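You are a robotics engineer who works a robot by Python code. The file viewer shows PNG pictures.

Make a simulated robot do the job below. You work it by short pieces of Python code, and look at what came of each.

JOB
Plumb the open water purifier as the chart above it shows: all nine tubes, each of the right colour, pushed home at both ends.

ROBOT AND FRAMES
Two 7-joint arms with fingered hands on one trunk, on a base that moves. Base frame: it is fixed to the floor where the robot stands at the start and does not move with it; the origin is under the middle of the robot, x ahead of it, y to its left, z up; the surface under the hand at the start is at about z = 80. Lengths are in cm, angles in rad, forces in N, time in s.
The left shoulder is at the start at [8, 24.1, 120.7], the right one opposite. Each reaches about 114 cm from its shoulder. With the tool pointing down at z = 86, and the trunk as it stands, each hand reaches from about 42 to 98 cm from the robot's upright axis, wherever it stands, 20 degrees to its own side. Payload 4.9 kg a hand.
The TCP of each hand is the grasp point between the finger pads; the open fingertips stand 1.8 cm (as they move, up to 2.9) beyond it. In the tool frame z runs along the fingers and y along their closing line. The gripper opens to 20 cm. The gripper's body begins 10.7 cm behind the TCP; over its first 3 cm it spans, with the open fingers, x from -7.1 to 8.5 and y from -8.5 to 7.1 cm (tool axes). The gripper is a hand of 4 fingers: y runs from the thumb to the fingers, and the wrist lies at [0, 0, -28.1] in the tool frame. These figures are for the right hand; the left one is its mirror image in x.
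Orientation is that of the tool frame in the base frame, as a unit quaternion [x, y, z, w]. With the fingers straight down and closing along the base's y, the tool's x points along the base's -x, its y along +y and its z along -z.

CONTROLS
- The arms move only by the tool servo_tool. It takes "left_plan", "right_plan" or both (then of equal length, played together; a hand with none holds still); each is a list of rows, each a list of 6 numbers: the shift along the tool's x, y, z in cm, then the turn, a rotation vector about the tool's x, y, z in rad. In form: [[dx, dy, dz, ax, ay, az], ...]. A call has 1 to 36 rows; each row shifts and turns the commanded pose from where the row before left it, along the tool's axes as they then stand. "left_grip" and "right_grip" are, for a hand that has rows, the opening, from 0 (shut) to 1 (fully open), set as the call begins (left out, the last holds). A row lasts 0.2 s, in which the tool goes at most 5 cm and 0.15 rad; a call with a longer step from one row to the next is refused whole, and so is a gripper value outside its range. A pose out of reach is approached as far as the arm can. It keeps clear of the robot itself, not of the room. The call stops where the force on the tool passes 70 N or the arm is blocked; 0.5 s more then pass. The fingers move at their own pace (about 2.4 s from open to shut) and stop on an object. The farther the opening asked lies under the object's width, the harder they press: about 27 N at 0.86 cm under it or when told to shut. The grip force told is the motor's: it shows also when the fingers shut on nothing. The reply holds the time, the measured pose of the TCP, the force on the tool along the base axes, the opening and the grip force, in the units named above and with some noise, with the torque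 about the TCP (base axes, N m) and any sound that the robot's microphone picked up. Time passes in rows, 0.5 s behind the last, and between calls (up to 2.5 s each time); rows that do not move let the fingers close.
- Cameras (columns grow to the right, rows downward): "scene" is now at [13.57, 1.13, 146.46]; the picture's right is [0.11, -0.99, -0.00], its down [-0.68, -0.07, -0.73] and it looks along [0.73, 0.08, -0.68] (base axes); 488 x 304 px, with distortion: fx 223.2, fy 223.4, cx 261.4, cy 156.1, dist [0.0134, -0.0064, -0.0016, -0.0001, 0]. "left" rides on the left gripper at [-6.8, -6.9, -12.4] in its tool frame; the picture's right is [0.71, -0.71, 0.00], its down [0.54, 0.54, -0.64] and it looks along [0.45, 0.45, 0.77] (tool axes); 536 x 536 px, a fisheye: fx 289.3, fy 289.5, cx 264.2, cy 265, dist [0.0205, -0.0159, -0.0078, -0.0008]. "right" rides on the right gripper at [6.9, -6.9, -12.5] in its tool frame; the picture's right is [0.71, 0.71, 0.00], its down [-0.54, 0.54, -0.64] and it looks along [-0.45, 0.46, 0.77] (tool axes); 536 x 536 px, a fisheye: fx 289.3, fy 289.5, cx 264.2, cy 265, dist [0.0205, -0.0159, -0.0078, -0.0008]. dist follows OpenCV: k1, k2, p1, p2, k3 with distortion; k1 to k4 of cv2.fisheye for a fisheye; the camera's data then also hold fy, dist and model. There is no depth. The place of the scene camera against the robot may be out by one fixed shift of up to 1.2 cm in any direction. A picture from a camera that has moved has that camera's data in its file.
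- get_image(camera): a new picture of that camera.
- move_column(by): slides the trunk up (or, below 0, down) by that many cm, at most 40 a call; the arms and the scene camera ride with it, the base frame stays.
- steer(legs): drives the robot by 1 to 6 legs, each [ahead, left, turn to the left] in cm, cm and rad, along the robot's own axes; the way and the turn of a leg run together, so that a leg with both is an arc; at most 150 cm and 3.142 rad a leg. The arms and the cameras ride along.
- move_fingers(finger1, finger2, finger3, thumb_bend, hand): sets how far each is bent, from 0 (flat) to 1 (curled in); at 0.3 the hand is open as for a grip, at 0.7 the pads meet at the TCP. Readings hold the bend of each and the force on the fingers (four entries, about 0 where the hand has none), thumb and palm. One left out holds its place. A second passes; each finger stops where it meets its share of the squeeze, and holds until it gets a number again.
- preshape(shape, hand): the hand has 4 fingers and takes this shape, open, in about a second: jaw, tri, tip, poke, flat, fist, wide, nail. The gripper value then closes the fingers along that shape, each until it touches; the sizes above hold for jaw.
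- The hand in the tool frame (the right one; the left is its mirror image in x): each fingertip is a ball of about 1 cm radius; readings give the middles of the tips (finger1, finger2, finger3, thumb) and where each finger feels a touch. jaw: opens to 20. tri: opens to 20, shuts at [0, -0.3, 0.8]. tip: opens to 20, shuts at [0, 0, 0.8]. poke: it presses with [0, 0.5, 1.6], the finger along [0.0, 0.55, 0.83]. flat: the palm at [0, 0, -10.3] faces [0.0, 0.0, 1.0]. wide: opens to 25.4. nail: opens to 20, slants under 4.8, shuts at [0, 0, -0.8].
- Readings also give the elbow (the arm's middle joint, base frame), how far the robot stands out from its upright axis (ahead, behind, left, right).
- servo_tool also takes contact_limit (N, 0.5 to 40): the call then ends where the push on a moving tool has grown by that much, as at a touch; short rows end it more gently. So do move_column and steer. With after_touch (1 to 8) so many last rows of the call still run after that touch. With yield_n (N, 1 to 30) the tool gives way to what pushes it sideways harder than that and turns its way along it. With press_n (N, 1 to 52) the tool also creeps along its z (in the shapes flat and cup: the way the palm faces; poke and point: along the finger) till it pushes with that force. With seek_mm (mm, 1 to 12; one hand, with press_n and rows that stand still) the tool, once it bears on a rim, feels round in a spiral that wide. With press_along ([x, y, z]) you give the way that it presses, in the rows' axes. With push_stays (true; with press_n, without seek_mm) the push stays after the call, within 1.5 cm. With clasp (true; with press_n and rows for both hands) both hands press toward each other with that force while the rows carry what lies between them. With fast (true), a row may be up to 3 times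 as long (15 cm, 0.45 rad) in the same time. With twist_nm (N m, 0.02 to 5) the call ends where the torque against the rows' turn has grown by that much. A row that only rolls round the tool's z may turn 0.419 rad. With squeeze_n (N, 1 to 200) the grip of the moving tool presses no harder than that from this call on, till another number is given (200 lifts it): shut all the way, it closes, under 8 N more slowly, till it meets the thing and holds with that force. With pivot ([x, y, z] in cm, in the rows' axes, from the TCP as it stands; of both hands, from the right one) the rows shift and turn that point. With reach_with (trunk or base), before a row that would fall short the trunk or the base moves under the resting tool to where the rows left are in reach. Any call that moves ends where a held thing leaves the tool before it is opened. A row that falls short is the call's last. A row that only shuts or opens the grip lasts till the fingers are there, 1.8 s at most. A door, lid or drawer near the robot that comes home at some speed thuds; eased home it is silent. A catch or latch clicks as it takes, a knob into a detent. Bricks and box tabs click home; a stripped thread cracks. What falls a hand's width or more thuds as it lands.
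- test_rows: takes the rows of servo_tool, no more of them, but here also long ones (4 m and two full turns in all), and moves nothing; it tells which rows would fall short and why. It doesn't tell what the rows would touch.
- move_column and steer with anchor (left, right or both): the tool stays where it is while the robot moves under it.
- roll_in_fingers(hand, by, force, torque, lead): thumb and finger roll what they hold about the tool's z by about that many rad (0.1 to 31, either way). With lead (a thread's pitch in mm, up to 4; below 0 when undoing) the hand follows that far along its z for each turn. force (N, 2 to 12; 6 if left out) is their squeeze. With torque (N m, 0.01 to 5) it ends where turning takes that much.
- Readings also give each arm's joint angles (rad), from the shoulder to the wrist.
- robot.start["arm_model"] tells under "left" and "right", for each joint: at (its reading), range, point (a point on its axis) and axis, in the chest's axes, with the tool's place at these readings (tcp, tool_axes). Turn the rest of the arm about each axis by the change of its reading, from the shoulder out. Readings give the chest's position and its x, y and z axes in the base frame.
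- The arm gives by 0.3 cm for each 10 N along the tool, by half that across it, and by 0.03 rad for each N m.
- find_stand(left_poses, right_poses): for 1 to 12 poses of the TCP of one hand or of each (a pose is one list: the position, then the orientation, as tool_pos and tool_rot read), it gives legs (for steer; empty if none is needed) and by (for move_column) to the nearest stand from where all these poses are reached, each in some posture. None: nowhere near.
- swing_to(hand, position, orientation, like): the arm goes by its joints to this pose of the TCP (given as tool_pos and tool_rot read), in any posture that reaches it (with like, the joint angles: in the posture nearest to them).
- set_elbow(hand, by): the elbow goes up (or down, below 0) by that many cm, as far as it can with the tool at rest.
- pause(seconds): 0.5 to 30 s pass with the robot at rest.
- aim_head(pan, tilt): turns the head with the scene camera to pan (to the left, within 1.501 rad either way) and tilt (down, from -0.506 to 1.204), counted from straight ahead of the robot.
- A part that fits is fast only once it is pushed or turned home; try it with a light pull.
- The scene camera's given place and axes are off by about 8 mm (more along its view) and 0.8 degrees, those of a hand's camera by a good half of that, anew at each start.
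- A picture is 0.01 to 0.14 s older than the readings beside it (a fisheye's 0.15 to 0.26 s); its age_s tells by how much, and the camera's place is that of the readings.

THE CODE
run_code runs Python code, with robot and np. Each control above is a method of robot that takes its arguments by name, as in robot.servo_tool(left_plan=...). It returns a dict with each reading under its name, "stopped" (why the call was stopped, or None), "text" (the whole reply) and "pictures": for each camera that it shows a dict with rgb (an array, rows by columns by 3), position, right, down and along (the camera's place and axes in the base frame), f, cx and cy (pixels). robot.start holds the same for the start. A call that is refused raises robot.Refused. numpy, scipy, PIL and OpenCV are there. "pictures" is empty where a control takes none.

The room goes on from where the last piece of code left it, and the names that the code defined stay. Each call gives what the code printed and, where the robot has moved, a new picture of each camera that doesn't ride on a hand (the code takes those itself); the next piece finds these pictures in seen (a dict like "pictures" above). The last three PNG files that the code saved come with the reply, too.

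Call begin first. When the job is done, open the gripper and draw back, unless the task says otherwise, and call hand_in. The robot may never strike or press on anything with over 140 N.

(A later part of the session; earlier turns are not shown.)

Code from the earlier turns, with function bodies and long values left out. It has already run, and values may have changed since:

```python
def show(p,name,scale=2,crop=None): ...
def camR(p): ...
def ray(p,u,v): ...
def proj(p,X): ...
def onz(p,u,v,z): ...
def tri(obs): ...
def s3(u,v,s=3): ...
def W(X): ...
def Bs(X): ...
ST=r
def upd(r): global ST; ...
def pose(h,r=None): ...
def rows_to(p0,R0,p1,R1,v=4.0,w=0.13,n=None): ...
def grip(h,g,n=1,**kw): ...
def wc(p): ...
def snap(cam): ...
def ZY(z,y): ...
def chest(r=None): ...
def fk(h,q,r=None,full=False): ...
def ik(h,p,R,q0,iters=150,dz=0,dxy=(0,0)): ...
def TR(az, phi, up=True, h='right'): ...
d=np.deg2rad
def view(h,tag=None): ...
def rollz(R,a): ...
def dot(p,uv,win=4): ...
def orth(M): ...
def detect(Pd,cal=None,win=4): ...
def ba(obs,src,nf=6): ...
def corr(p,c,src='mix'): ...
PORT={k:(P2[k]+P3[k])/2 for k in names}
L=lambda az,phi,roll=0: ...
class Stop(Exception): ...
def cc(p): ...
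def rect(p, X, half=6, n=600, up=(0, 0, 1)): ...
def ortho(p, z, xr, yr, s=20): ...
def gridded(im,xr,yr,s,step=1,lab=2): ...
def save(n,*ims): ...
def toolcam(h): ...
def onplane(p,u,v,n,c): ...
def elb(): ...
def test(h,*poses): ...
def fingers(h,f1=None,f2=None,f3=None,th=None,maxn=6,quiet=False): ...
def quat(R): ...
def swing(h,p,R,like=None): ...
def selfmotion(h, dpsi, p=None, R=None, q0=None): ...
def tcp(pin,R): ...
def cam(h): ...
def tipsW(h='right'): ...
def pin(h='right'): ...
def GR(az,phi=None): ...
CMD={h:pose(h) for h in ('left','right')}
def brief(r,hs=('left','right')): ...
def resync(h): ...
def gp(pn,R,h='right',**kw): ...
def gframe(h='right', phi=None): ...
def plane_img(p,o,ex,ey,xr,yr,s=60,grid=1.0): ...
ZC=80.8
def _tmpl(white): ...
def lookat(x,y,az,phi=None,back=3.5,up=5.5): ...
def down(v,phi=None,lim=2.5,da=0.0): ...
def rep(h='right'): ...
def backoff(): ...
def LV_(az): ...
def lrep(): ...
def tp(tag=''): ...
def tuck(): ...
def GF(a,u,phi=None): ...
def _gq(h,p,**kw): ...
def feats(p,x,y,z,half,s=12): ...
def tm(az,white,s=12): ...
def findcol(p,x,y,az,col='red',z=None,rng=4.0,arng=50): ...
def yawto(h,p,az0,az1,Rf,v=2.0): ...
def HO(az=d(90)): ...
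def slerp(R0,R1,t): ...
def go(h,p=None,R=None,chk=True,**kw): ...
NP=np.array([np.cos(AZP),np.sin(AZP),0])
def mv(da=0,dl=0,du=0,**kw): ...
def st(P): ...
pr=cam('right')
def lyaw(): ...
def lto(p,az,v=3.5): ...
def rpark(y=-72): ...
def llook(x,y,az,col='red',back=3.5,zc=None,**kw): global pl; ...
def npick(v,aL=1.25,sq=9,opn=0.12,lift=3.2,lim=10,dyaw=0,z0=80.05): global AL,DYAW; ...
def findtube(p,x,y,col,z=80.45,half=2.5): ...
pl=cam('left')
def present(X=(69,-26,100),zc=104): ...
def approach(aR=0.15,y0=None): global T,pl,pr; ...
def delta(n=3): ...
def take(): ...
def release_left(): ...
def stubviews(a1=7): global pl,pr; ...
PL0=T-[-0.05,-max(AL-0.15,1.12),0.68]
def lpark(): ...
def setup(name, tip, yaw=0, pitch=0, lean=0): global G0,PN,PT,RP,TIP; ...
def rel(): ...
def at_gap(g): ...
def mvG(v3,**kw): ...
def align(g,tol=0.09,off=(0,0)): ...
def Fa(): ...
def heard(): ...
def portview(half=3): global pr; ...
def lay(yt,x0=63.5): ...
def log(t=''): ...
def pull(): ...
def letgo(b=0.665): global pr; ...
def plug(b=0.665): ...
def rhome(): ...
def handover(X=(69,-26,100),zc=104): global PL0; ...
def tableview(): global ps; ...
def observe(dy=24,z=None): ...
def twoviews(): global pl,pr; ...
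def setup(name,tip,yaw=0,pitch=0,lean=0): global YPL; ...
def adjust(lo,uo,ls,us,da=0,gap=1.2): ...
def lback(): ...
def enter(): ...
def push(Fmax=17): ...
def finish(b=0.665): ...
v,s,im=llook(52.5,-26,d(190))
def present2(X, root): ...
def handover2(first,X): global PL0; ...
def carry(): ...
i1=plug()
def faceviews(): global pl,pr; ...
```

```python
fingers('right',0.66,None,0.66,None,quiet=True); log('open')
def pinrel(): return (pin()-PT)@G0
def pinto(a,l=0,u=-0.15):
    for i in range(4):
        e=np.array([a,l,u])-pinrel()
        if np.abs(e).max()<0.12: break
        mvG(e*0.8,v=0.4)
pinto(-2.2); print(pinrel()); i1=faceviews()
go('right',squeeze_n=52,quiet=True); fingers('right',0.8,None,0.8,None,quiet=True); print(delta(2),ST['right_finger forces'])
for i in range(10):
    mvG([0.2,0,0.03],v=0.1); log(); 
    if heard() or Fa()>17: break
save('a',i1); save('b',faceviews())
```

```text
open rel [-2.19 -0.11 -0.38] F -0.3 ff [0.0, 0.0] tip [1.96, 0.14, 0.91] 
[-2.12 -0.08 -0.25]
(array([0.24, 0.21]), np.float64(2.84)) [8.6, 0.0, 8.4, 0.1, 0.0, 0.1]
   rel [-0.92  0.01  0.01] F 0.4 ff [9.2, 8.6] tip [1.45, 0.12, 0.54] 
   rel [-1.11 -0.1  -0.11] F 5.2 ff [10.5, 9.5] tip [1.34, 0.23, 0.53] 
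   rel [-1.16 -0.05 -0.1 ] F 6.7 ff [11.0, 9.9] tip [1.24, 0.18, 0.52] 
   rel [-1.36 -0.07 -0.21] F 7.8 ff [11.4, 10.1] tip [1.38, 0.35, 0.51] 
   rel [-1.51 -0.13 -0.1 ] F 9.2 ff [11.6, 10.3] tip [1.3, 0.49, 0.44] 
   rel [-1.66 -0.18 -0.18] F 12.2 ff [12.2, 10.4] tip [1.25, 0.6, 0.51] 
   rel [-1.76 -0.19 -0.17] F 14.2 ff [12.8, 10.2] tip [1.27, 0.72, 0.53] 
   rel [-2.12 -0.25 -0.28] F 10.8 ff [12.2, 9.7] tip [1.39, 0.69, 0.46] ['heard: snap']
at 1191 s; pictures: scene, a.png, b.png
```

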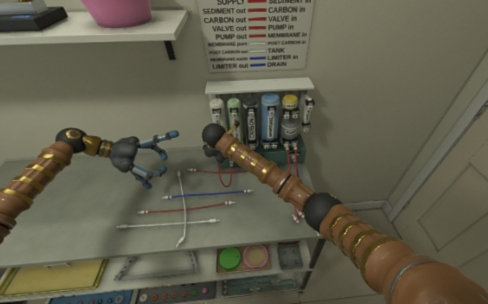

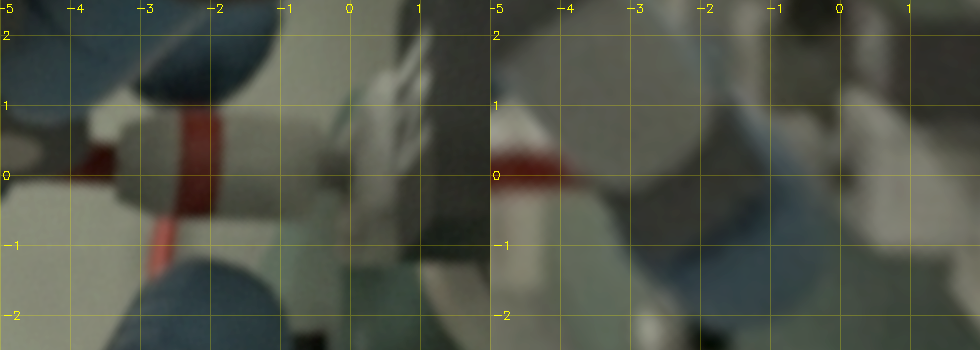

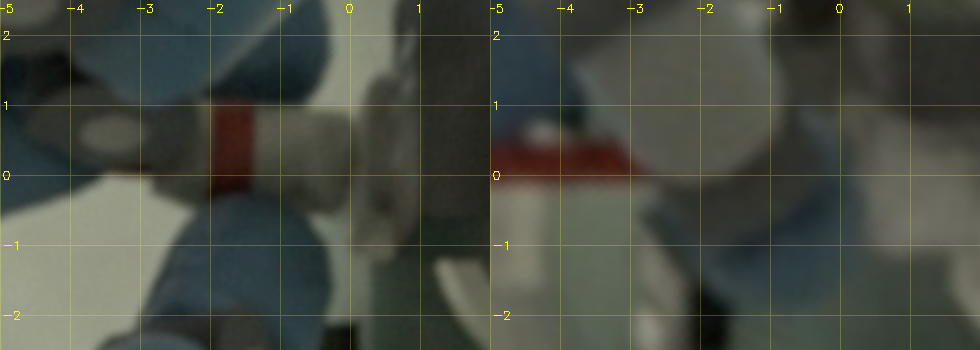

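```python
def regrip():
    for i in range(12):
        mvG([-0.2,0,-0.03],v=0.2)
        if Fa()<1.5: break
    fingers('right',0.668,None,0.668,None,quiet=True); pinto(-2.2,0,-0.12); fingers('right',0.8,None,0.8,None,quiet=True); print('  regrip',pinrel(),delta(2))
def push(Fmax=18):
    if any('snap' in h for h in heard()): return True
    for att in range(2):
        for i in range(16):
            F=Fa(); mvG([0.2,0,0.025 if F>3 else 0],v=0.1)
            if heard() or Fa()>Fmax or pinrel()[0]<-9 or pinrel()[0]>-0.55 or (Fa()>9 and pinrel()[0]<-2.1 and att==0): break
        log('push'); 
        if any('snap' in h for h in heard()): return True
        if pinrel()[0]<-1.6 or att==1: return False
        regrip()
def pull():
    for i in range(10):
        mvG([-0.2,0,-0.03],v=0.2)
        if Fa()<-3.5 or heard(): break
    log('pull'); ok=Fa()<-3.5 and pinrel()[0]>-2.2
    for i in range(4):
        mvG([0.15,0,0.03],v=0.15)
        if Fa()>-1: break
    return ok
def handover(X=(69,-26,100),zc=104):
    global PL0
    present(X,zc); PL0=pose('left')[0]; im=approach(0.0); take(); release_left(); save('b',*stubviews(4.5))
def handover2(first,X):
    global PL0
    root=PORT[first]-2.9*NP; print('span',np.linalg.norm(np.array(X)+[0,-2.5,0.7]-root))
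    present2(X,root); PL0=pose('left')[0]; im=approach(0.0); take(); release_left(); save('b',*stubviews(4.5))
assert pull(); i1=letgo(); elb(); rhome(); lback()
v,s,im=llook(59,-9.8,d(270),'white'); save('a',i1); save('b',im)
```

```text
pull rel [-1.31 -0.06 -0.1 ] F -4.3 ff [7.6, 7.7] tip [1.38, 0.0, 0.49] 
elbows [ 26.79  32.74 118.22] [ 40.66 -48.07 109.19] q [1.121, 1.093, -1.405, 1.379, 1.981, -1.297, -2.876] [0.049, 0.813, -0.927, 1.595, 0.168, -1.641, -2.279]
collar at 59.17 -9.83 heading 270.0 score 0.89
at 1226 s; pictures: scene, a.png, b.png
```

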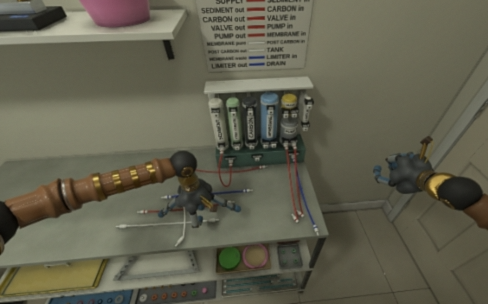

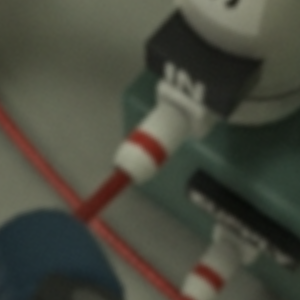

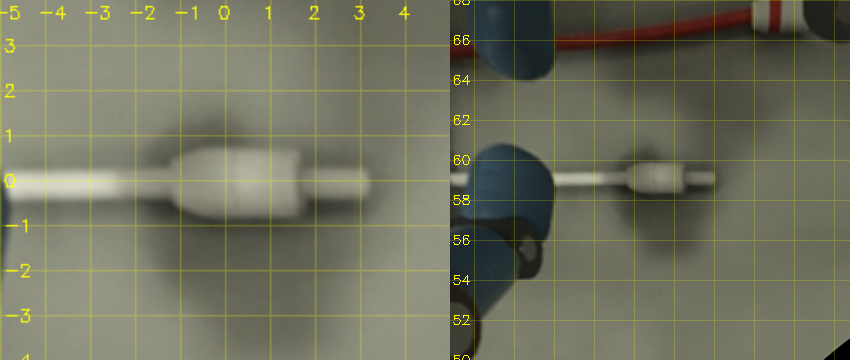

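```python
v,s,im=llook(53,1.5,d(160),'white',arng=70); save('b',im)
```

```text
collar at 52.09 1.16 heading 145.0 score 0.92
at 1232 s; pictures: scene, b.png
```

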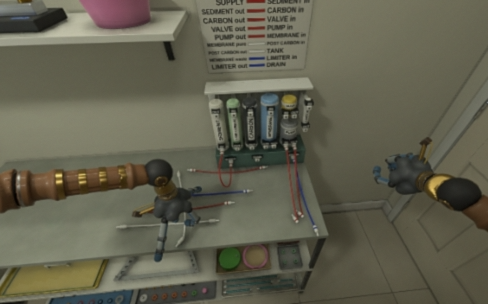

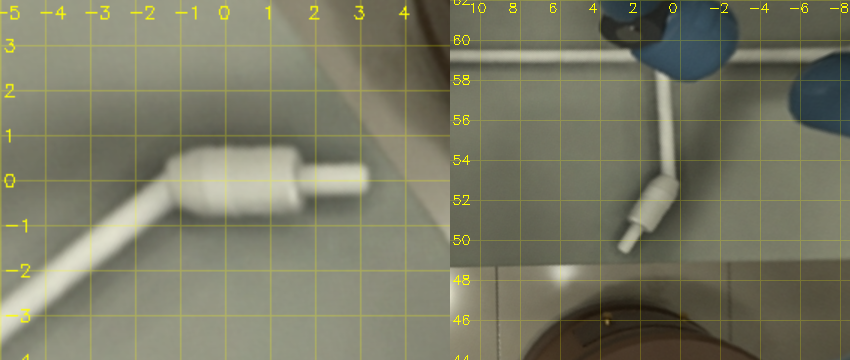

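```python
npick(v,aL=1.2); handover((68,-22,100)); save('c',tableview())
```

```text
L tcp [51.06  1.77 80.06] tips [ 0.    2.23 -0.82] [ 0.05 -2.21 -0.74] w 2.45 touch [[-0.05, 2.03, 0.25], [-0.05, -2.17, 0.16]] ff [0.0, 1.8, 0.0, 0.0] F [-0.19  1.33  4.7 ]
 L tcp [51.21  1.66 80.17] tips [ 0.02  1.48 -0.9 ] [ 0.01 -1.43 -0.89] w 1.16 touch [[0.01, 0.79, -0.85], [13.72, -0.04, 0.16], [0.06, -0.67, -0.8]] ff [0.0, 6.2, 3.6, 0.1] F [ 1.33 -0.12  3.5 ]
 L tcp [51.17  1.97 83.38] tips [ 0.02  1.48 -0.9 ] [ 0.01 -1.43 -0.89] w 1.1 touch [[-0.02, 0.77, -0.83], [-0.01, -0.75, -0.68]] ff [0.0, 6.5, 0.1, 0.1] F [ 0.19 -0.06 -0.2 ]
 AL 1.01
 L tcp [ 68.01 -22.11  99.9 ] tips [ 0.02  1.48 -0.9 ] [ 0.01 -1.43 -0.89] w 1.09 touch [[0.09, 0.69, -0.66], [-0.03, -0.7, -0.71]] ff [0.0, 6.2, 0.0, 0.0] F [ 0.35  1.04 -0.2 ]
 delta(a,u) [0.01 0.03] sep 2.96 pin-left [ 0.11 -1.28  0.78] [4.3, 0.0, 2.7]
 delta [-0.01  0.11] sep 2.75 [8.3, 0.0, 8.0]
at 1273 s; pictures: scene, b.png, c.png
```

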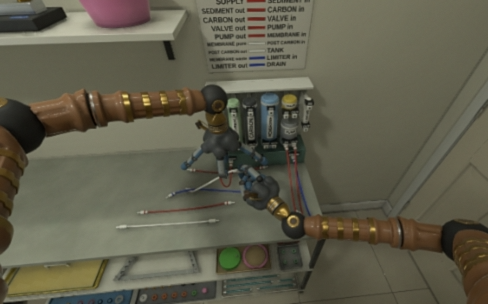

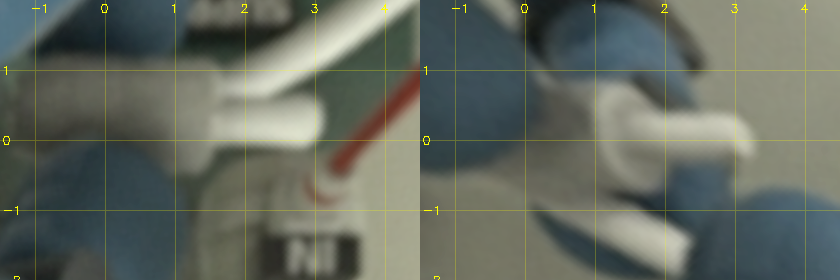

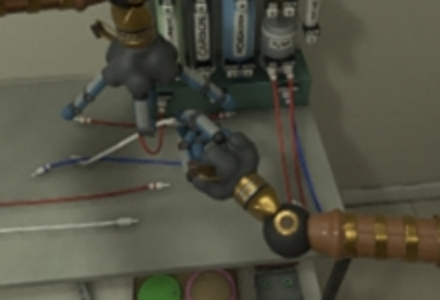

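```python
lpark(); setup('TANK',[3.1,0.21,0.13],yaw=-1,pitch=-2.5)
lay(-32); align(1.2); observe(24); save('a',twoviews()); save('b',tableview(),rect(pl,PT-7*NP,14,300)['rgb'])
```

```text
rel [ 1.33 -0.04  0.  ] camL [-8.35 40.66 14.57] camR [-5.1  -6.96 14.68]
at 1298 s; pictures: scene, a.png, b.png
```

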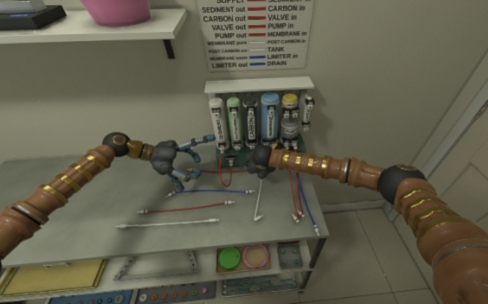

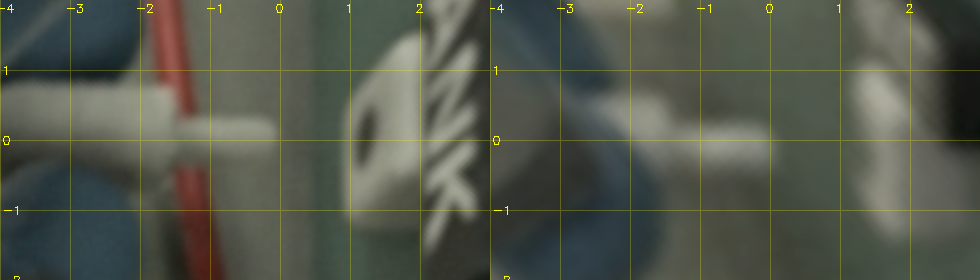

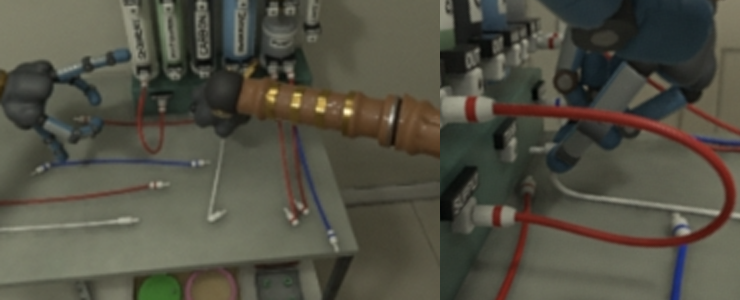

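```python
i1=plug(); rhome(); lback()
v,s,im=llook(58,-28,d(295),'white',arng=80); save('a',i1); save('b',im)
```

```text
touch rel [-0.29  0.06  0.  ] F 2.0 ff [8.7, 8.7] tip [1.11, 0.02, 0.56] 
  seek rel [-1.21 -0.13 -0.14] F 4.7 ff [10.2, 10.0] tip [1.1, 0.21, 0.47] 
   stopped in row 10 (right hand): it sank and bears again, or is held from two sides; the commanded pose is now the measured one
  push rel [-2.34 -0.06 -0.19] F 10.8 ff [12.1, 10.2] tip [1.16, 0.62, 0.34] ['heard: snap']
  pull rel [-1.58 -0.1  -0.11] F -6.0 ff [6.4, 7.5] tip [1.08, -0.04, 0.5] 
collar at 55.12 -27.03 heading 308.0 score 0.71
at 1351 s; pictures: scene, a.png, b.png
```

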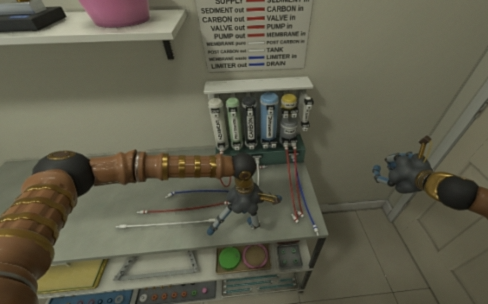

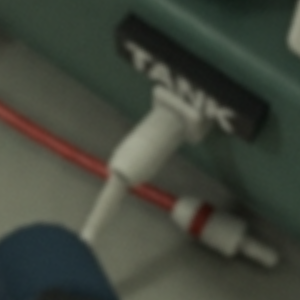

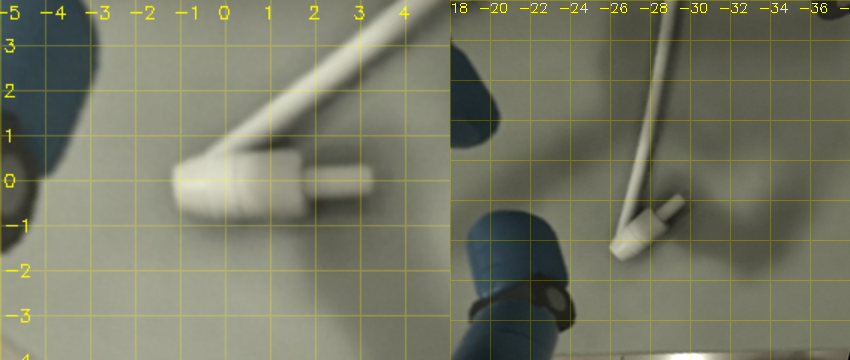

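```python
npick(v,aL=1.3); handover2('TANK',(67,-16,96))
```

```text
L tcp [ 56.05 -28.07  80.65] tips [-0.03  2.1  -0.78] [ 0.   -2.21 -0.82] w 2.33 touch [] ff [0.0, 0.0, 0.0, 0.1] F [0.25 0.13 5.8 ]
 L tcp [ 55.84 -28.23  80.54] tips [-0.11  1.63 -0.86] [ 0.04 -1.05 -0.86] w 1.14 touch [[-13.13, -0.02, 0.7], [-0.23, 0.99, -0.47], [11.69, 0.62, 0.44], [0.31, -0.35, -0.42]] ff [2.1, 4.3, 1.9, 0.1] F [-1.11  0.16  3.7 ]
 L tcp [ 56.06 -28.19  83.5 ] tips [-0.11  1.63 -0.86] [ 0.04 -1.01 -0.82] w 0.99 touch [[-0.12, 0.93, -0.58], [0.22, -0.31, -0.41]] ff [0.1, 2.2, 0.1, 0.0] F [ 0.41 -0.03 -0.3 ]
 AL 1.39
span 24.15320368240108
 L tcp [ 66.91 -15.93  96.05] tips [ 0.01  1.66 -0.82] [-0.02 -0.9  -0.76] w 0.81 touch [[0.13, 1.07, -0.01], [0.1, -0.14, -0.18]] ff [0.0, 3.0, 0.0, 0.0] F [-1.3   0.22 -0.4 ]
 delta(a,u) [-0.01  0.04] sep 3.04 pin-left [-0.1  -1.35  0.65] [3.9, 0.0, 5.4]
 delta [0.08 0.32] sep 2.73 [8.7, 0.1, 8.5]
at 1395 s; pictures: scene, b.png
```

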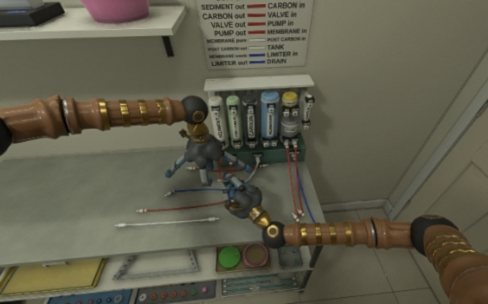

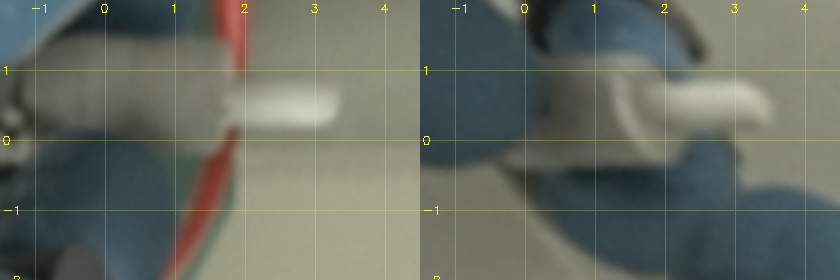

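```python
lpark(); setup('POSTo',[3.25,0.22,0.58],yaw=-2,pitch=0)
carry(); observe(22); save('a',twoviews()); save('b',tableview(),rect(pl,PT-7*NP,14,300)['rgb']); print(delta(2))
```

```text
carried rel [ 1.31 -0.   -0.01] F 0.2 ff [8.4, 8.5] tip [1.03, -0.05, 0.43] 
rel [1.31 0.01 0.01] camL [-8.   38.66  9.4 ] camR [-4.45 -7.05 14.45]
(array([-0.22,  0.16]), np.float64(2.74))
at 1410 s; pictures: scene, a.png, b.png
```

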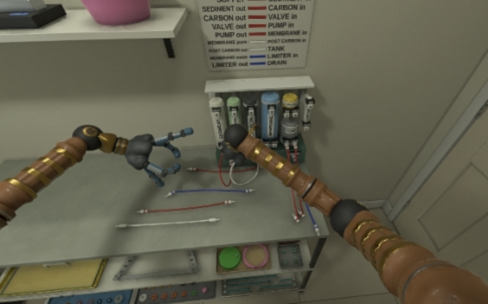

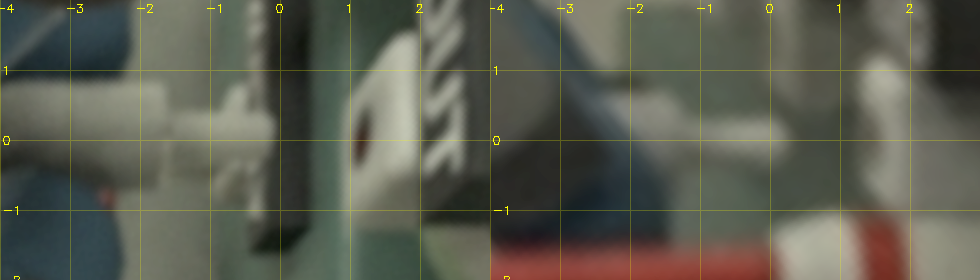

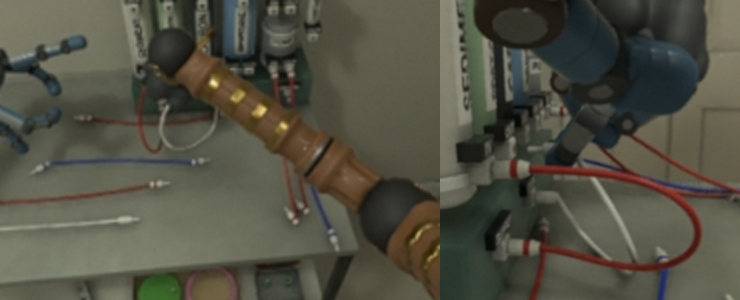

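```python
i1=plug(); rhome(); lback()
v,s,im=llook(72,-25,d(270),'blue'); save('a',i1); save('b',im)
```

```text
touch rel [-0.47 -0.12 -0.02] F 2.4 ff [9.0, 8.8] tip [1.04, 0.05, 0.39] 
  push rel [-2.75 -0.18 -0.05] F 9.3 ff [8.7, 7.4] tip [1.03, 0.58, 0.3] 
  regrip [-2.17 -0.02 -0.26] (array([0.11, 0.19]), np.float64(2.6500000000000004))
  push rel [-2.05 -0.44 -0.4 ] F 9.5 ff [11.8, 11.0] tip [1.28, 0.57, 0.4] ['heard: snap']
  pull rel [-1.44 -0.23 -0.17] F -5.0 ff [7.4, 8.5] tip [1.43, -0.11, 0.5] 
collar at 72.97 -25.14 heading 276.0 score 0.87
at 1477 s; pictures: scene, a.png, b.png
```

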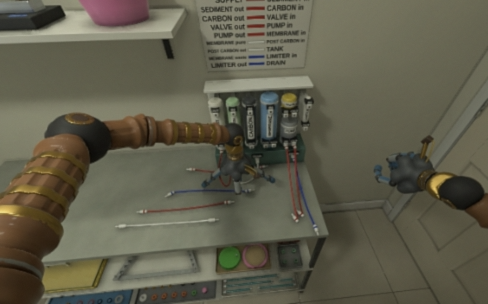

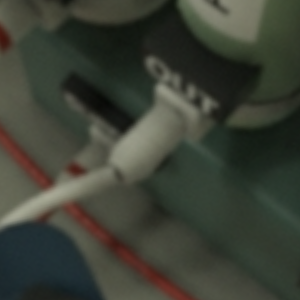

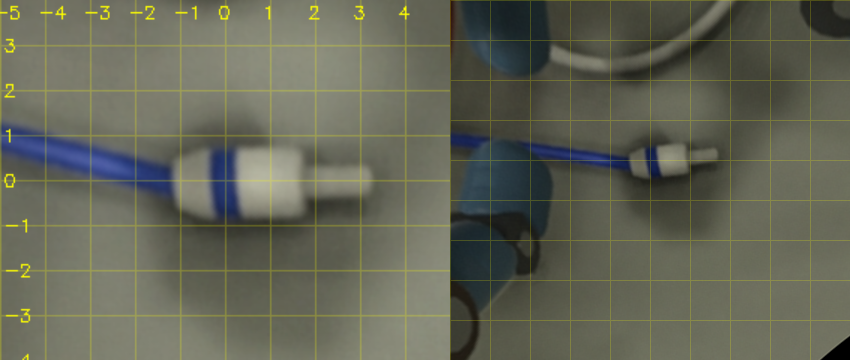

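```python
go('left',CMD['left'][0]+[-5,0,10],quiet=True)
v,s,im=llook(71.5,9,d(115),'blue',arng=70); save('c',im)
assert s>0.65
npick(v,aL=1.25); handover((67,-22,100))
```

```text
collar at 74.27 9.06 heading 124.0 score 0.84
 L tcp [73.69 10.1  80.11] tips [-0.01  2.13 -0.72] [ 0.05 -2.15 -0.85] w 2.45 touch [[-14.06, 0.15, -0.62], [-0.02, 2.17, 0.06], [-0.03, -2.13, 0.16]] ff [0.5, 1.2, 0.1, 0.0] F [0.85 0.35 2.6 ]
 L tcp [73.7  10.12 80.11] tips [ 0.02  1.48 -0.87] [ 0.01 -1.35 -0.9 ] w 1.26 touch [[-13.19, 0.4, -0.35], [0.07, 0.81, -0.75], [13.77, 0.04, 0.15], [0.0, -0.63, -0.94]] ff [0.3, 5.6, 1.7, 0.0] F [ 0.57 -0.82  2.7 ]
 L tcp [73.77  9.99 83.25] tips [ 0.06  1.5  -0.84] [-0.04 -1.29 -0.97] w 1.03 touch [[-0.03, 0.74, -0.74], [-0.02, -0.53, -0.76]] ff [0.0, 6.4, 0.1, 0.0] F [ 0.95  0.   -0.1 ]
 AL 1.2
 L tcp [ 66.88 -21.95 100.01] tips [-0.07  1.48 -0.92] [-0.09 -1.29 -0.91] w 1.0 touch [[0.03, 0.7, -0.72], [-0.05, -0.56, -0.78]] ff [0.0, 6.9, 0.0, 0.0] F [ 0.09  0.28 -0.1 ]
 delta(a,u) [-0.02 -0.28] sep 2.93 pin-left [-0.21 -1.18  0.8 ] [4.7, 0.0, 5.0]
 delta(a,u) [0.04 0.09] sep 2.98 pin-left [ 0.08 -1.14  0.75] [5.2, 0.0, 4.8]
 delta [ 0.03 -0.06] sep 2.86 [8.6, 0.0, 8.5]
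at 1533 s; pictures: scene, c.png, b.png
```

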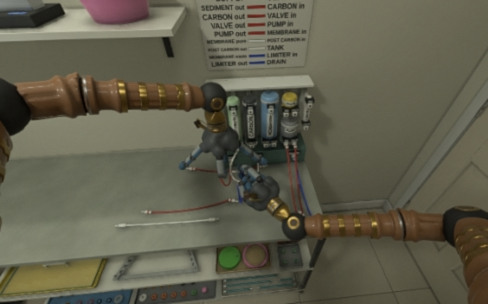

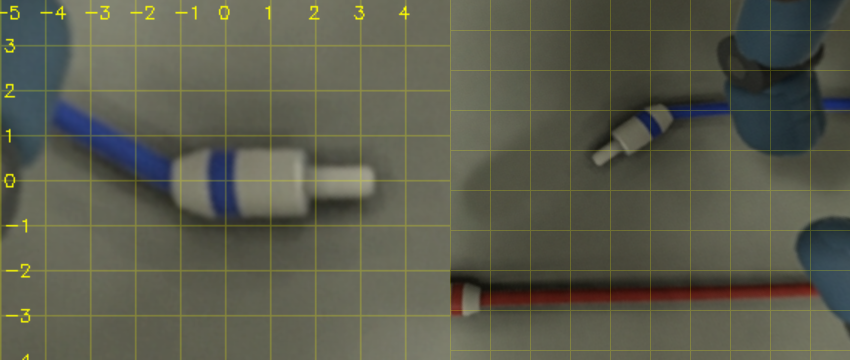

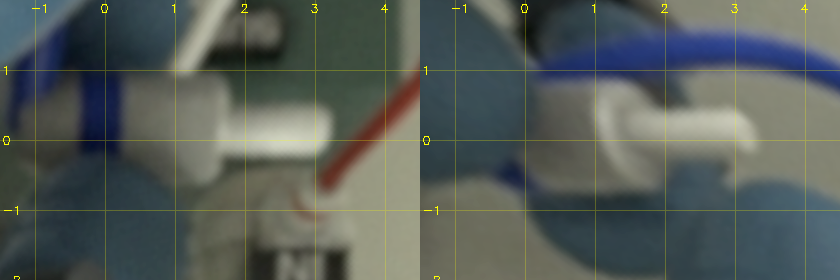

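```python
lpark(); setup('WASTE',[3.2,0.06,0.15],yaw=0,pitch=0)
lay(-36); align(1.2); observe(26); save('a',twoviews()); save('b',tableview(),rect(pl,PT-7*NP,14,300)['rgb'])
```

```text
rel [1.37 0.08 0.01] camL [-8.23 42.92  9.66] camR [-4.74 -6.78 14.8 ]
at 1559 s; pictures: scene, a.png, b.png
```

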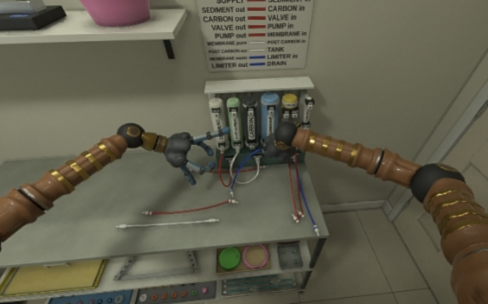

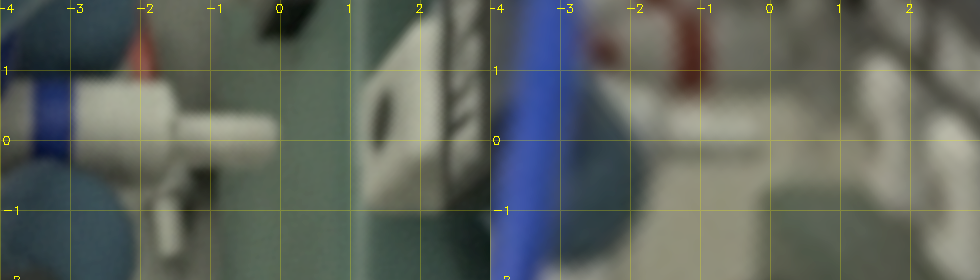

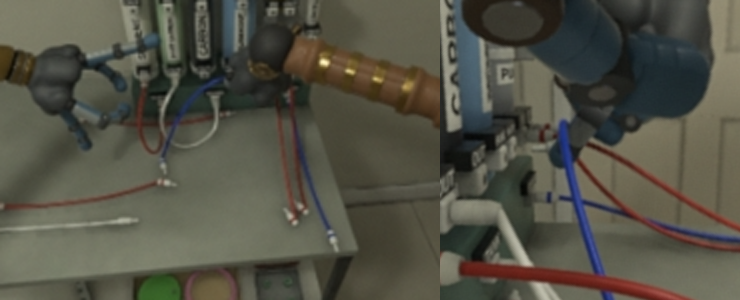

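```python
adjust(-0.12,0.22,0,0); i1=plug(); brief(ST,('right',)); pl=cam('left')
save('a',i1,tableview(),rect(pl,PT-7*NP,14,300)['rgb'])
```

```text
tip [ 3.2  -0.14  0.32] yaw,pitch [ 0.1 -0.2  0. ]
  touch rel [-0.67  0.19 -0.07] F 0.4 ff [9.0, 8.8] tip [1.3, 0.09, 0.57] 
  push rel [-2.68  0.06 -0.25] F 9.3 ff [11.6, 9.8] tip [1.42, 0.68, 0.53] ['heard: snap']
  pull rel [-2.01  0.04 -0.13] F -4.1 ff [8.8, 6.3] tip [1.46, 0.02, 0.56] 
R pin=[ 80.29 -38.15 101.54] z=[ 0.56  0.01 -0.83] F=[ 0.73 -0.66 -0.2 ] ff=[0.0, 0.0, 0.0, 0.1] el=[ 41. -74. 123.]
at 1596 s; pictures: scene, a.png
```

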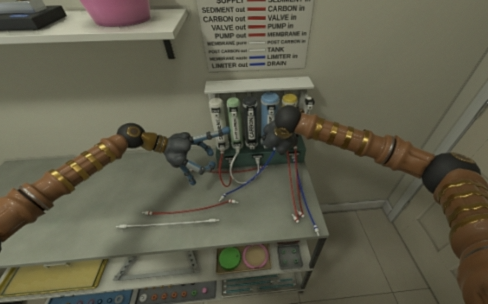

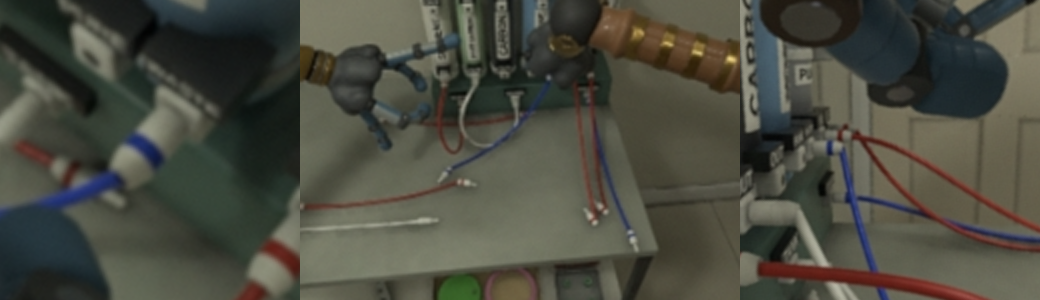

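```python
rhome(); rpark(-80); lback()
v,s,im=llook(52.5,-51.5,d(190),'blue',arng=70); save('c',im); elb()
```

```text
collar at 52.70 -51.26 heading 186.0 score 0.79
elbows [ 49.01 -12.78 130.91] [  3.45 -94.4  135.45] q [-0.171, 1.456, -1.953, 1.314, 1.546, -1.171, 0.112] [1.721, 1.567, -2.021, 2.155, 0.244, -0.452, -2.464]
at 1614 s; pictures: scene, c.png
```

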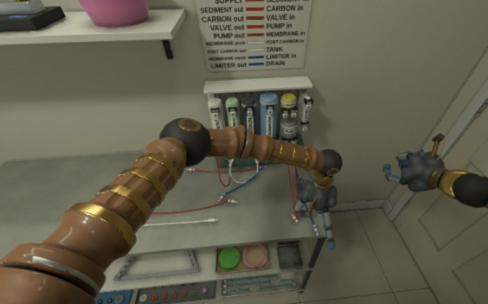

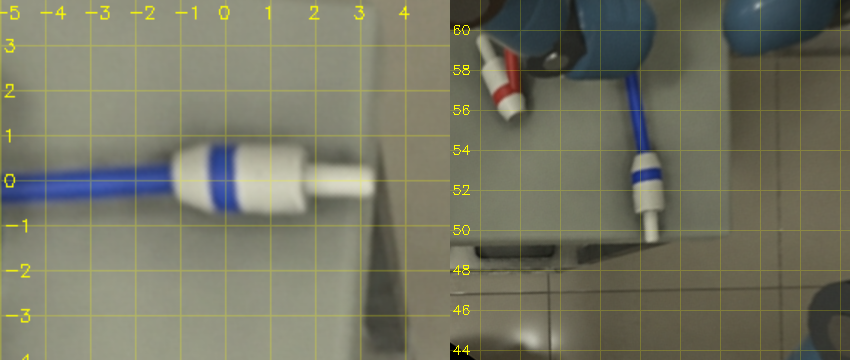

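```python
npick(v,aL=1.25); handover2('DRAIN',(65,-39,97)); elb()
```

```text
L tcp [ 51.44 -51.44  80.22] tips [ 0.06  2.17 -0.77] [-0.01 -2.13 -0.83] w 2.44 touch [[-0.02, 2.28, 0.19], [0.01, -2.15, 0.25]] ff [0.0, 1.5, 0.0, 0.0] F [0.41 0.29 4.7 ]
 L tcp [ 51.52 -51.44  80.19] tips [-0.01  1.5  -0.77] [-0.01 -1.33 -0.81] w 0.93 touch [[0.04, 0.74, -0.63], [0.01, -0.63, -0.71]] ff [0.1, 7.4, 0.0, 0.0] F [0.63 0.32 2.7 ]
 L tcp [ 51.5  -51.25  83.22] tips [ 0.02  1.52 -0.81] [-0.01 -1.33 -0.81] w 0.94 touch [[-0.01, 0.73, -0.66], [-0.06, -0.61, -0.75]] ff [0.0, 7.2, 0.0, 0.0] F [0.22 0.03 0.  ]
 AL 1.19
span 24.384106117928223
 L tcp [ 64.96 -39.12  96.9 ] tips [ 0.02  1.52 -0.81] [-0.01 -1.33 -0.81] w 0.93 touch [[-0.06, 0.83, -0.61], [-0.04, -0.62, -0.71]] ff [0.0, 7.1, 0.1, 0.0] F [-0.57  0.19  0.  ]
 delta(a,u) [-0.04 -0.24] sep 2.70 pin-left [-0.12 -1.19  0.49] [4.7, 0.1, 5.2]
 delta(a,u) [ 0.   -0.08] sep 2.84 pin-left [ 0.17 -1.08  0.58] [5.0, 0.0, 5.5]
 delta [ 0.16 -0.04] sep 2.74 [9.5, 0.0, 9.5]
elbows [ 50.8    3.22 138.95] [ 13.59 -85.25 110.72] q [0.19, 1.63, -1.845, 1.532, 1.641, -1.295, -1.817] [1.456, 0.991, -2.262, 2.016, -1.531, -0.387, -2.421]
at 1656 s; pictures: scene, b.png
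```

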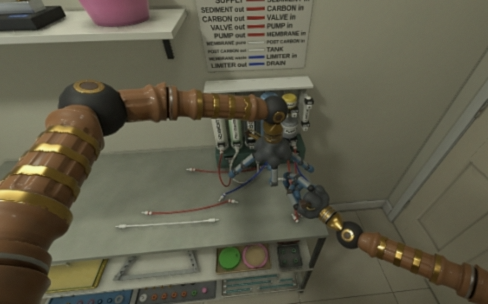

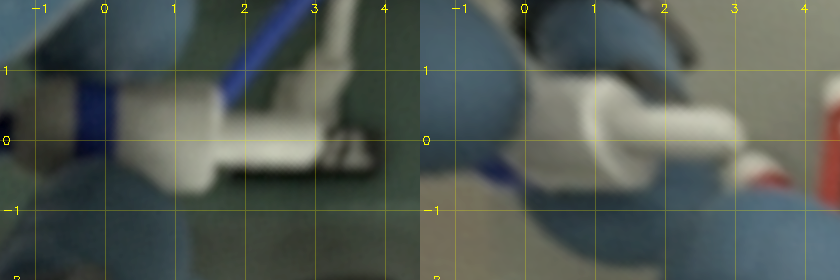

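```python
lpark(); setup('LIMo',[3.1,-0.06,0.09],yaw=0,pitch=-2)
carry(); observe(26); save('a',twoviews()); save('b',tableview(),rect(pl,PT-7*NP,14,300)['rgb']); elb()
```

```text
carried rel [1.23 0.01 0.03] F -0.4 ff [9.3, 9.3] tip [1.35, -0.03, 0.63] 
rel [ 1.29 -0.04  0.01] camL [-8.4  42.86  9.67] camR [-5.12 -6.7  14.68]
elbows [ 39.32  26.07 125.66] [ 34.61 -77.29 116.63] q [0.782, 1.297, -1.538, 1.689, 1.873, -0.822, -2.297] [0.887, 1.051, -1.347, 1.765, 0.667, -1.375, -2.428]
at 1674 s; pictures: scene, a.png, b.png
```

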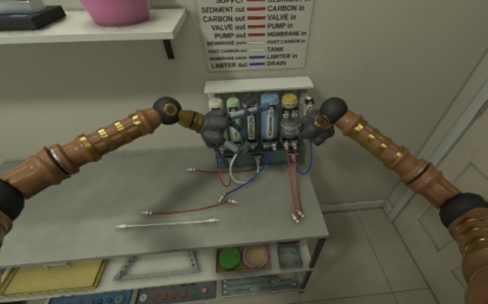

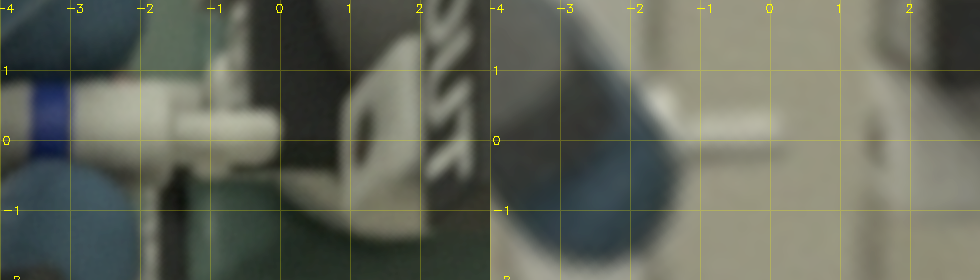

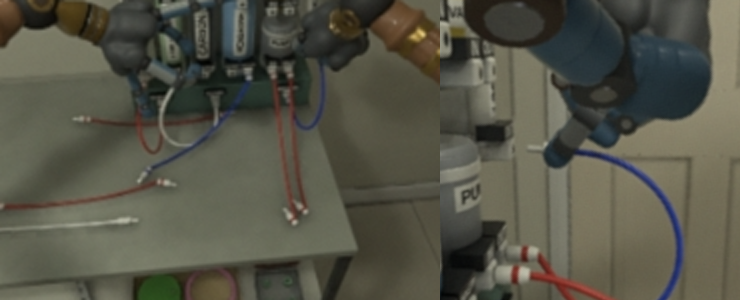

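```python
i1=plug(); rhome(); lback()
go('left',[62,-8,100],LV_(d(140)),quiet=True); pl=cam('left')
xr=(50,90); yr=(-42,6)
save('a',i1); save('b',gridded(ortho(pl,ZC,xr,yr,15),xr,yr,15,step=2,lab=4))
```

```text
touch rel [-0.6   0.07 -0.11] F 1.9 ff [9.7, 9.7] tip [1.39, 0.14, 0.6] 
  push rel [-2.09 -0.01 -0.31] F 11.4 ff [12.3, 10.3] tip [1.44, 0.45, 0.56] ['heard: snap']
  pull rel [-1.56 -0.05 -0.07] F -4.9 ff [8.0, 7.6] tip [1.43, 0.02, 0.6]
at 1709 s; pictures: scene, a.png, b.png
```

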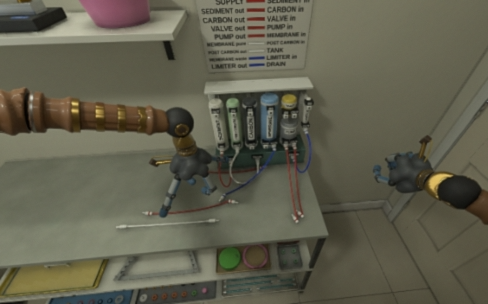

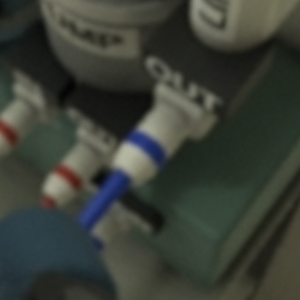

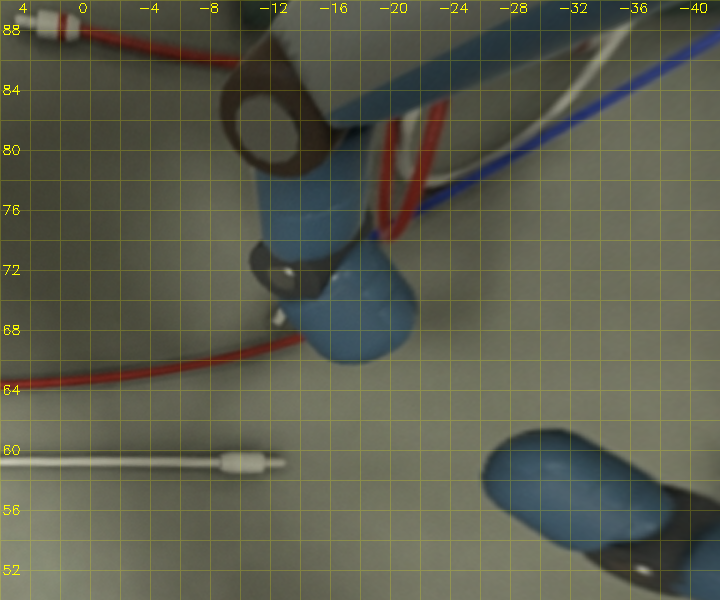

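```python
v,s,im=llook(66,18,d(90),'red',arng=70); save('c',im); assert s>0.65
npick(v,aL=0.9)
def putdown(X,az):
    lto([X[0],X[1],83.3],az,v=1.5); _gq('left',[X[0],X[1],80.45],v=0.5,contact_limit=4); grip('left',0.14,2); go('left',CMD['left'][0]+[0,0,7],quiet=True)
putdown((64,33),d(92))
v,s,im=llook(70.5,-15,d(130),'blue',back=-1.0); save('b',im)
```

```text
collar at 64.60 16.36 heading 80.0 score 0.79
 L tcp [65.   17.3  80.17] tips [ 0.04  2.2  -0.86] [ 0.   -2.18 -0.81] w 2.45 touch [[0.03, 2.2, 0.2], [0.03, -2.25, 0.09]] ff [0.0, 1.4, 0.1, 0.0] F [ 0.85 -0.28  3.7 ]
 L tcp [65.   17.25 80.13] tips [ 0.    1.38 -0.89] [-0.01 -1.42 -0.86] w 1.19 touch [[-13.88, -0.04, 0.09], [-0.11, 0.73, -0.79], [13.79, 0.06, 0.15], [-0.01, -0.65, -0.72]] ff [1.7, 5.5, 2.1, 0.0] F [-0.16  0.16  3.  ]
 L tcp [64.76 17.16 83.09] tips [ 0.    1.38 -0.89] [-0.01 -1.42 -0.86] w 1.11 touch [[-0.07, 0.67, -0.71], [0.02, -0.73, -0.87]] ff [0.0, 6.3, 0.1, 0.1] F [-0.22 -0.03 -0.4 ]
 AL 0.95
collar at 70.90 -14.48 heading 147.0 score 0.62
at 1735 s; pictures: scene, c.png, b.png
```

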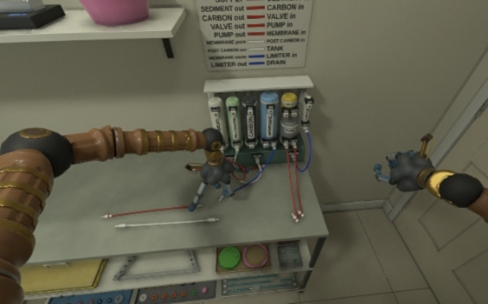

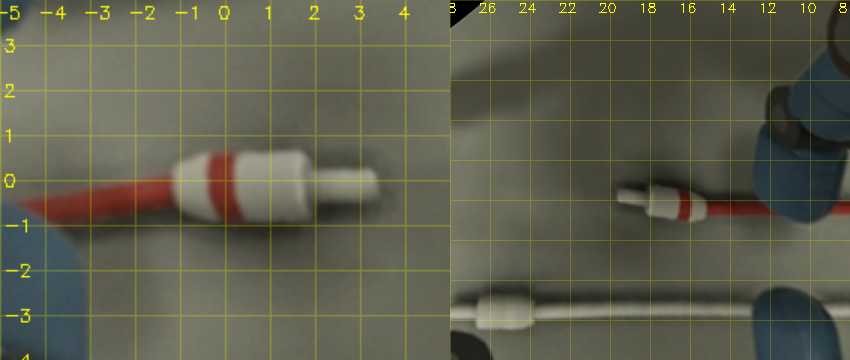

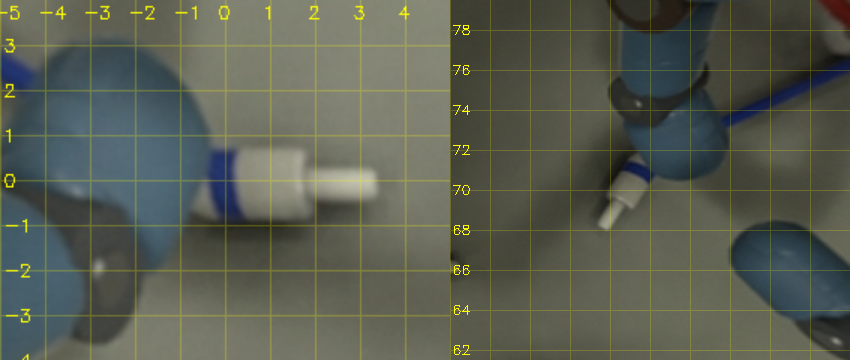

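```python
npick(v,aL=1.25,dyaw=d(-8),lim=8); DYAW=d(-4)
p=CMD['left'][0]; go('left',p+[-4,-5,3],v=1.2,quiet=True); go('left',[63,-26,93],v=1.5,quiet=True)
def handover3(X,aR=0.0):
    global PL0
    lto(X,d(90)+DYAW,v=1.5); go('left',X,quiet=True); lrep(); PL0=pose('left')[0]; im=approach(aR); save('a',im); take(); release_left(); save('b',*stubviews(4.5))
handover3((64,-27,98)); save('c',tableview())
```

```text
L tcp [ 69.86 -13.79  80.08] tips [ 0.03  2.1  -0.75] [ 0.03 -2.2  -0.76] w 2.5 touch [[-0.05, 2.07, 0.07], [0.07, -2.14, 0.11]] ff [0.0, 1.1, 0.0, 0.0] F [ 0.13 -0.25  2.6 ]
 L tcp [ 69.83 -13.83  80.15] tips [-0.09  1.5  -0.82] [ 0.02 -1.32 -0.8 ] w 0.88 touch [[-0.08, 0.79, -0.65], [13.9, -0.01, -0.01], [0.0, -0.54, -0.73]] ff [0.0, 7.3, 2.6, 0.0] F [-0.73  0.35  7.1 ]
 L tcp [ 69.81 -13.84  83.13] tips [-0.09  1.5  -0.82] [ 0.02 -1.32 -0.8 ] w 0.88 touch [[-0.09, 0.81, -0.56], [0.11, -0.63, -0.7]] ff [0.1, 7.5, 0.1, 0.0] F [-0.47  0.16  0.1 ]
 AL 1.26
L pin=[ 65.52 -21.14  88.78] z=[-0.21 -0.07 -0.98] F=[ 19.74  14.74 -13.2 ] ff=[0.0, 7.3, 0.0, 0.0] el=[ 48.  13. 131.]  ['stopped in row 6 (left hand): the force on the tool passed its limit at 72 N (the readings are from after the stop); the commanded pose is now the measured one']
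Traceback (most recent call last):
  File "code100", line 3, in <module>
    p=CMD['left'][0]; go('left',p+[-4,-5,3],v=1.2,quiet=True); go('left',[63,-26,93],v=1.5,quiet=True)
                                                               ~~^^^^^^^^^^^^^^^^^^^^^^^^^^^^^^^^^^^^^
  File "code52", line 8, in go
    return _go2(h,p,R,**kw)
  File "code30", line 34, in go
    if r['stopped'] and not ok: raise Stop(r['stopped'])
                                ^^^^^^^^^^^^^^^^^^^^^^^^
Stop: stopped in row 6 (left hand): the force on the tool passed its limit at 72 N (the readings are from after the stop); the commanded pose is now the measured one
at 1747 s; hardest force stop 72 N; pictures: scene
```

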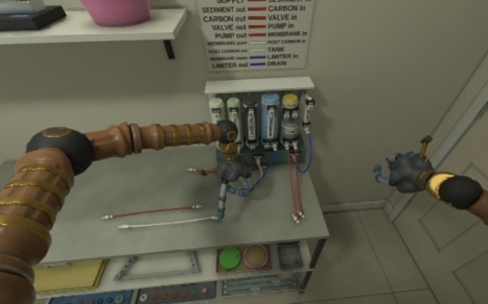

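```python
print(ST['left_finger forces'],ST.get('left_touch'),ST['left_moment'],ST['left_fingertips'])
p,R=pose('left'); F=W(ST['left_wrist_force'])
r=_gq('left',p+1.8*F/np.linalg.norm(F),v=0.6); brief(r,('left',)); print(ST['left_finger forces'],ST.get('left_touch'))
pl=cam('left'); pr=cam('right'); ps=snap('scene')
save('a',pl['rgb'],rect(pr,[76,-20,88],13,536)['rgb'],rect(ps,[76,-20,88],16,536)['rgb'])
```

```text
[0.0, 7.3, 0.0, 0.0, 7.7, 0.1] [None, [-0.11, 0.76, -0.64], None, [-0.02, -0.66, -0.72]] [-1.1, 1.88, 1.91] [[-11.89, 0.04, 0.47], [-0.09, 1.5, -0.82], [11.88, -0.84, 0.42], [0.02, -1.32, -0.8]]
L pin=[ 66.77 -20.52  88.2 ] z=[-0.15 -0.05 -0.99] F=[ 5.52  5.86 -4.  ] ff=[0.0, 7.2, 0.0, 0.0] el=[ 48.  13. 131.]  
[0.0, 7.2, 0.0, 0.0, 7.7, 0.0] [None, [-0.06, 0.73, -0.51], None, [-0.03, -0.58, -0.7]]
at 1749 s; pictures: scene, a.png
```

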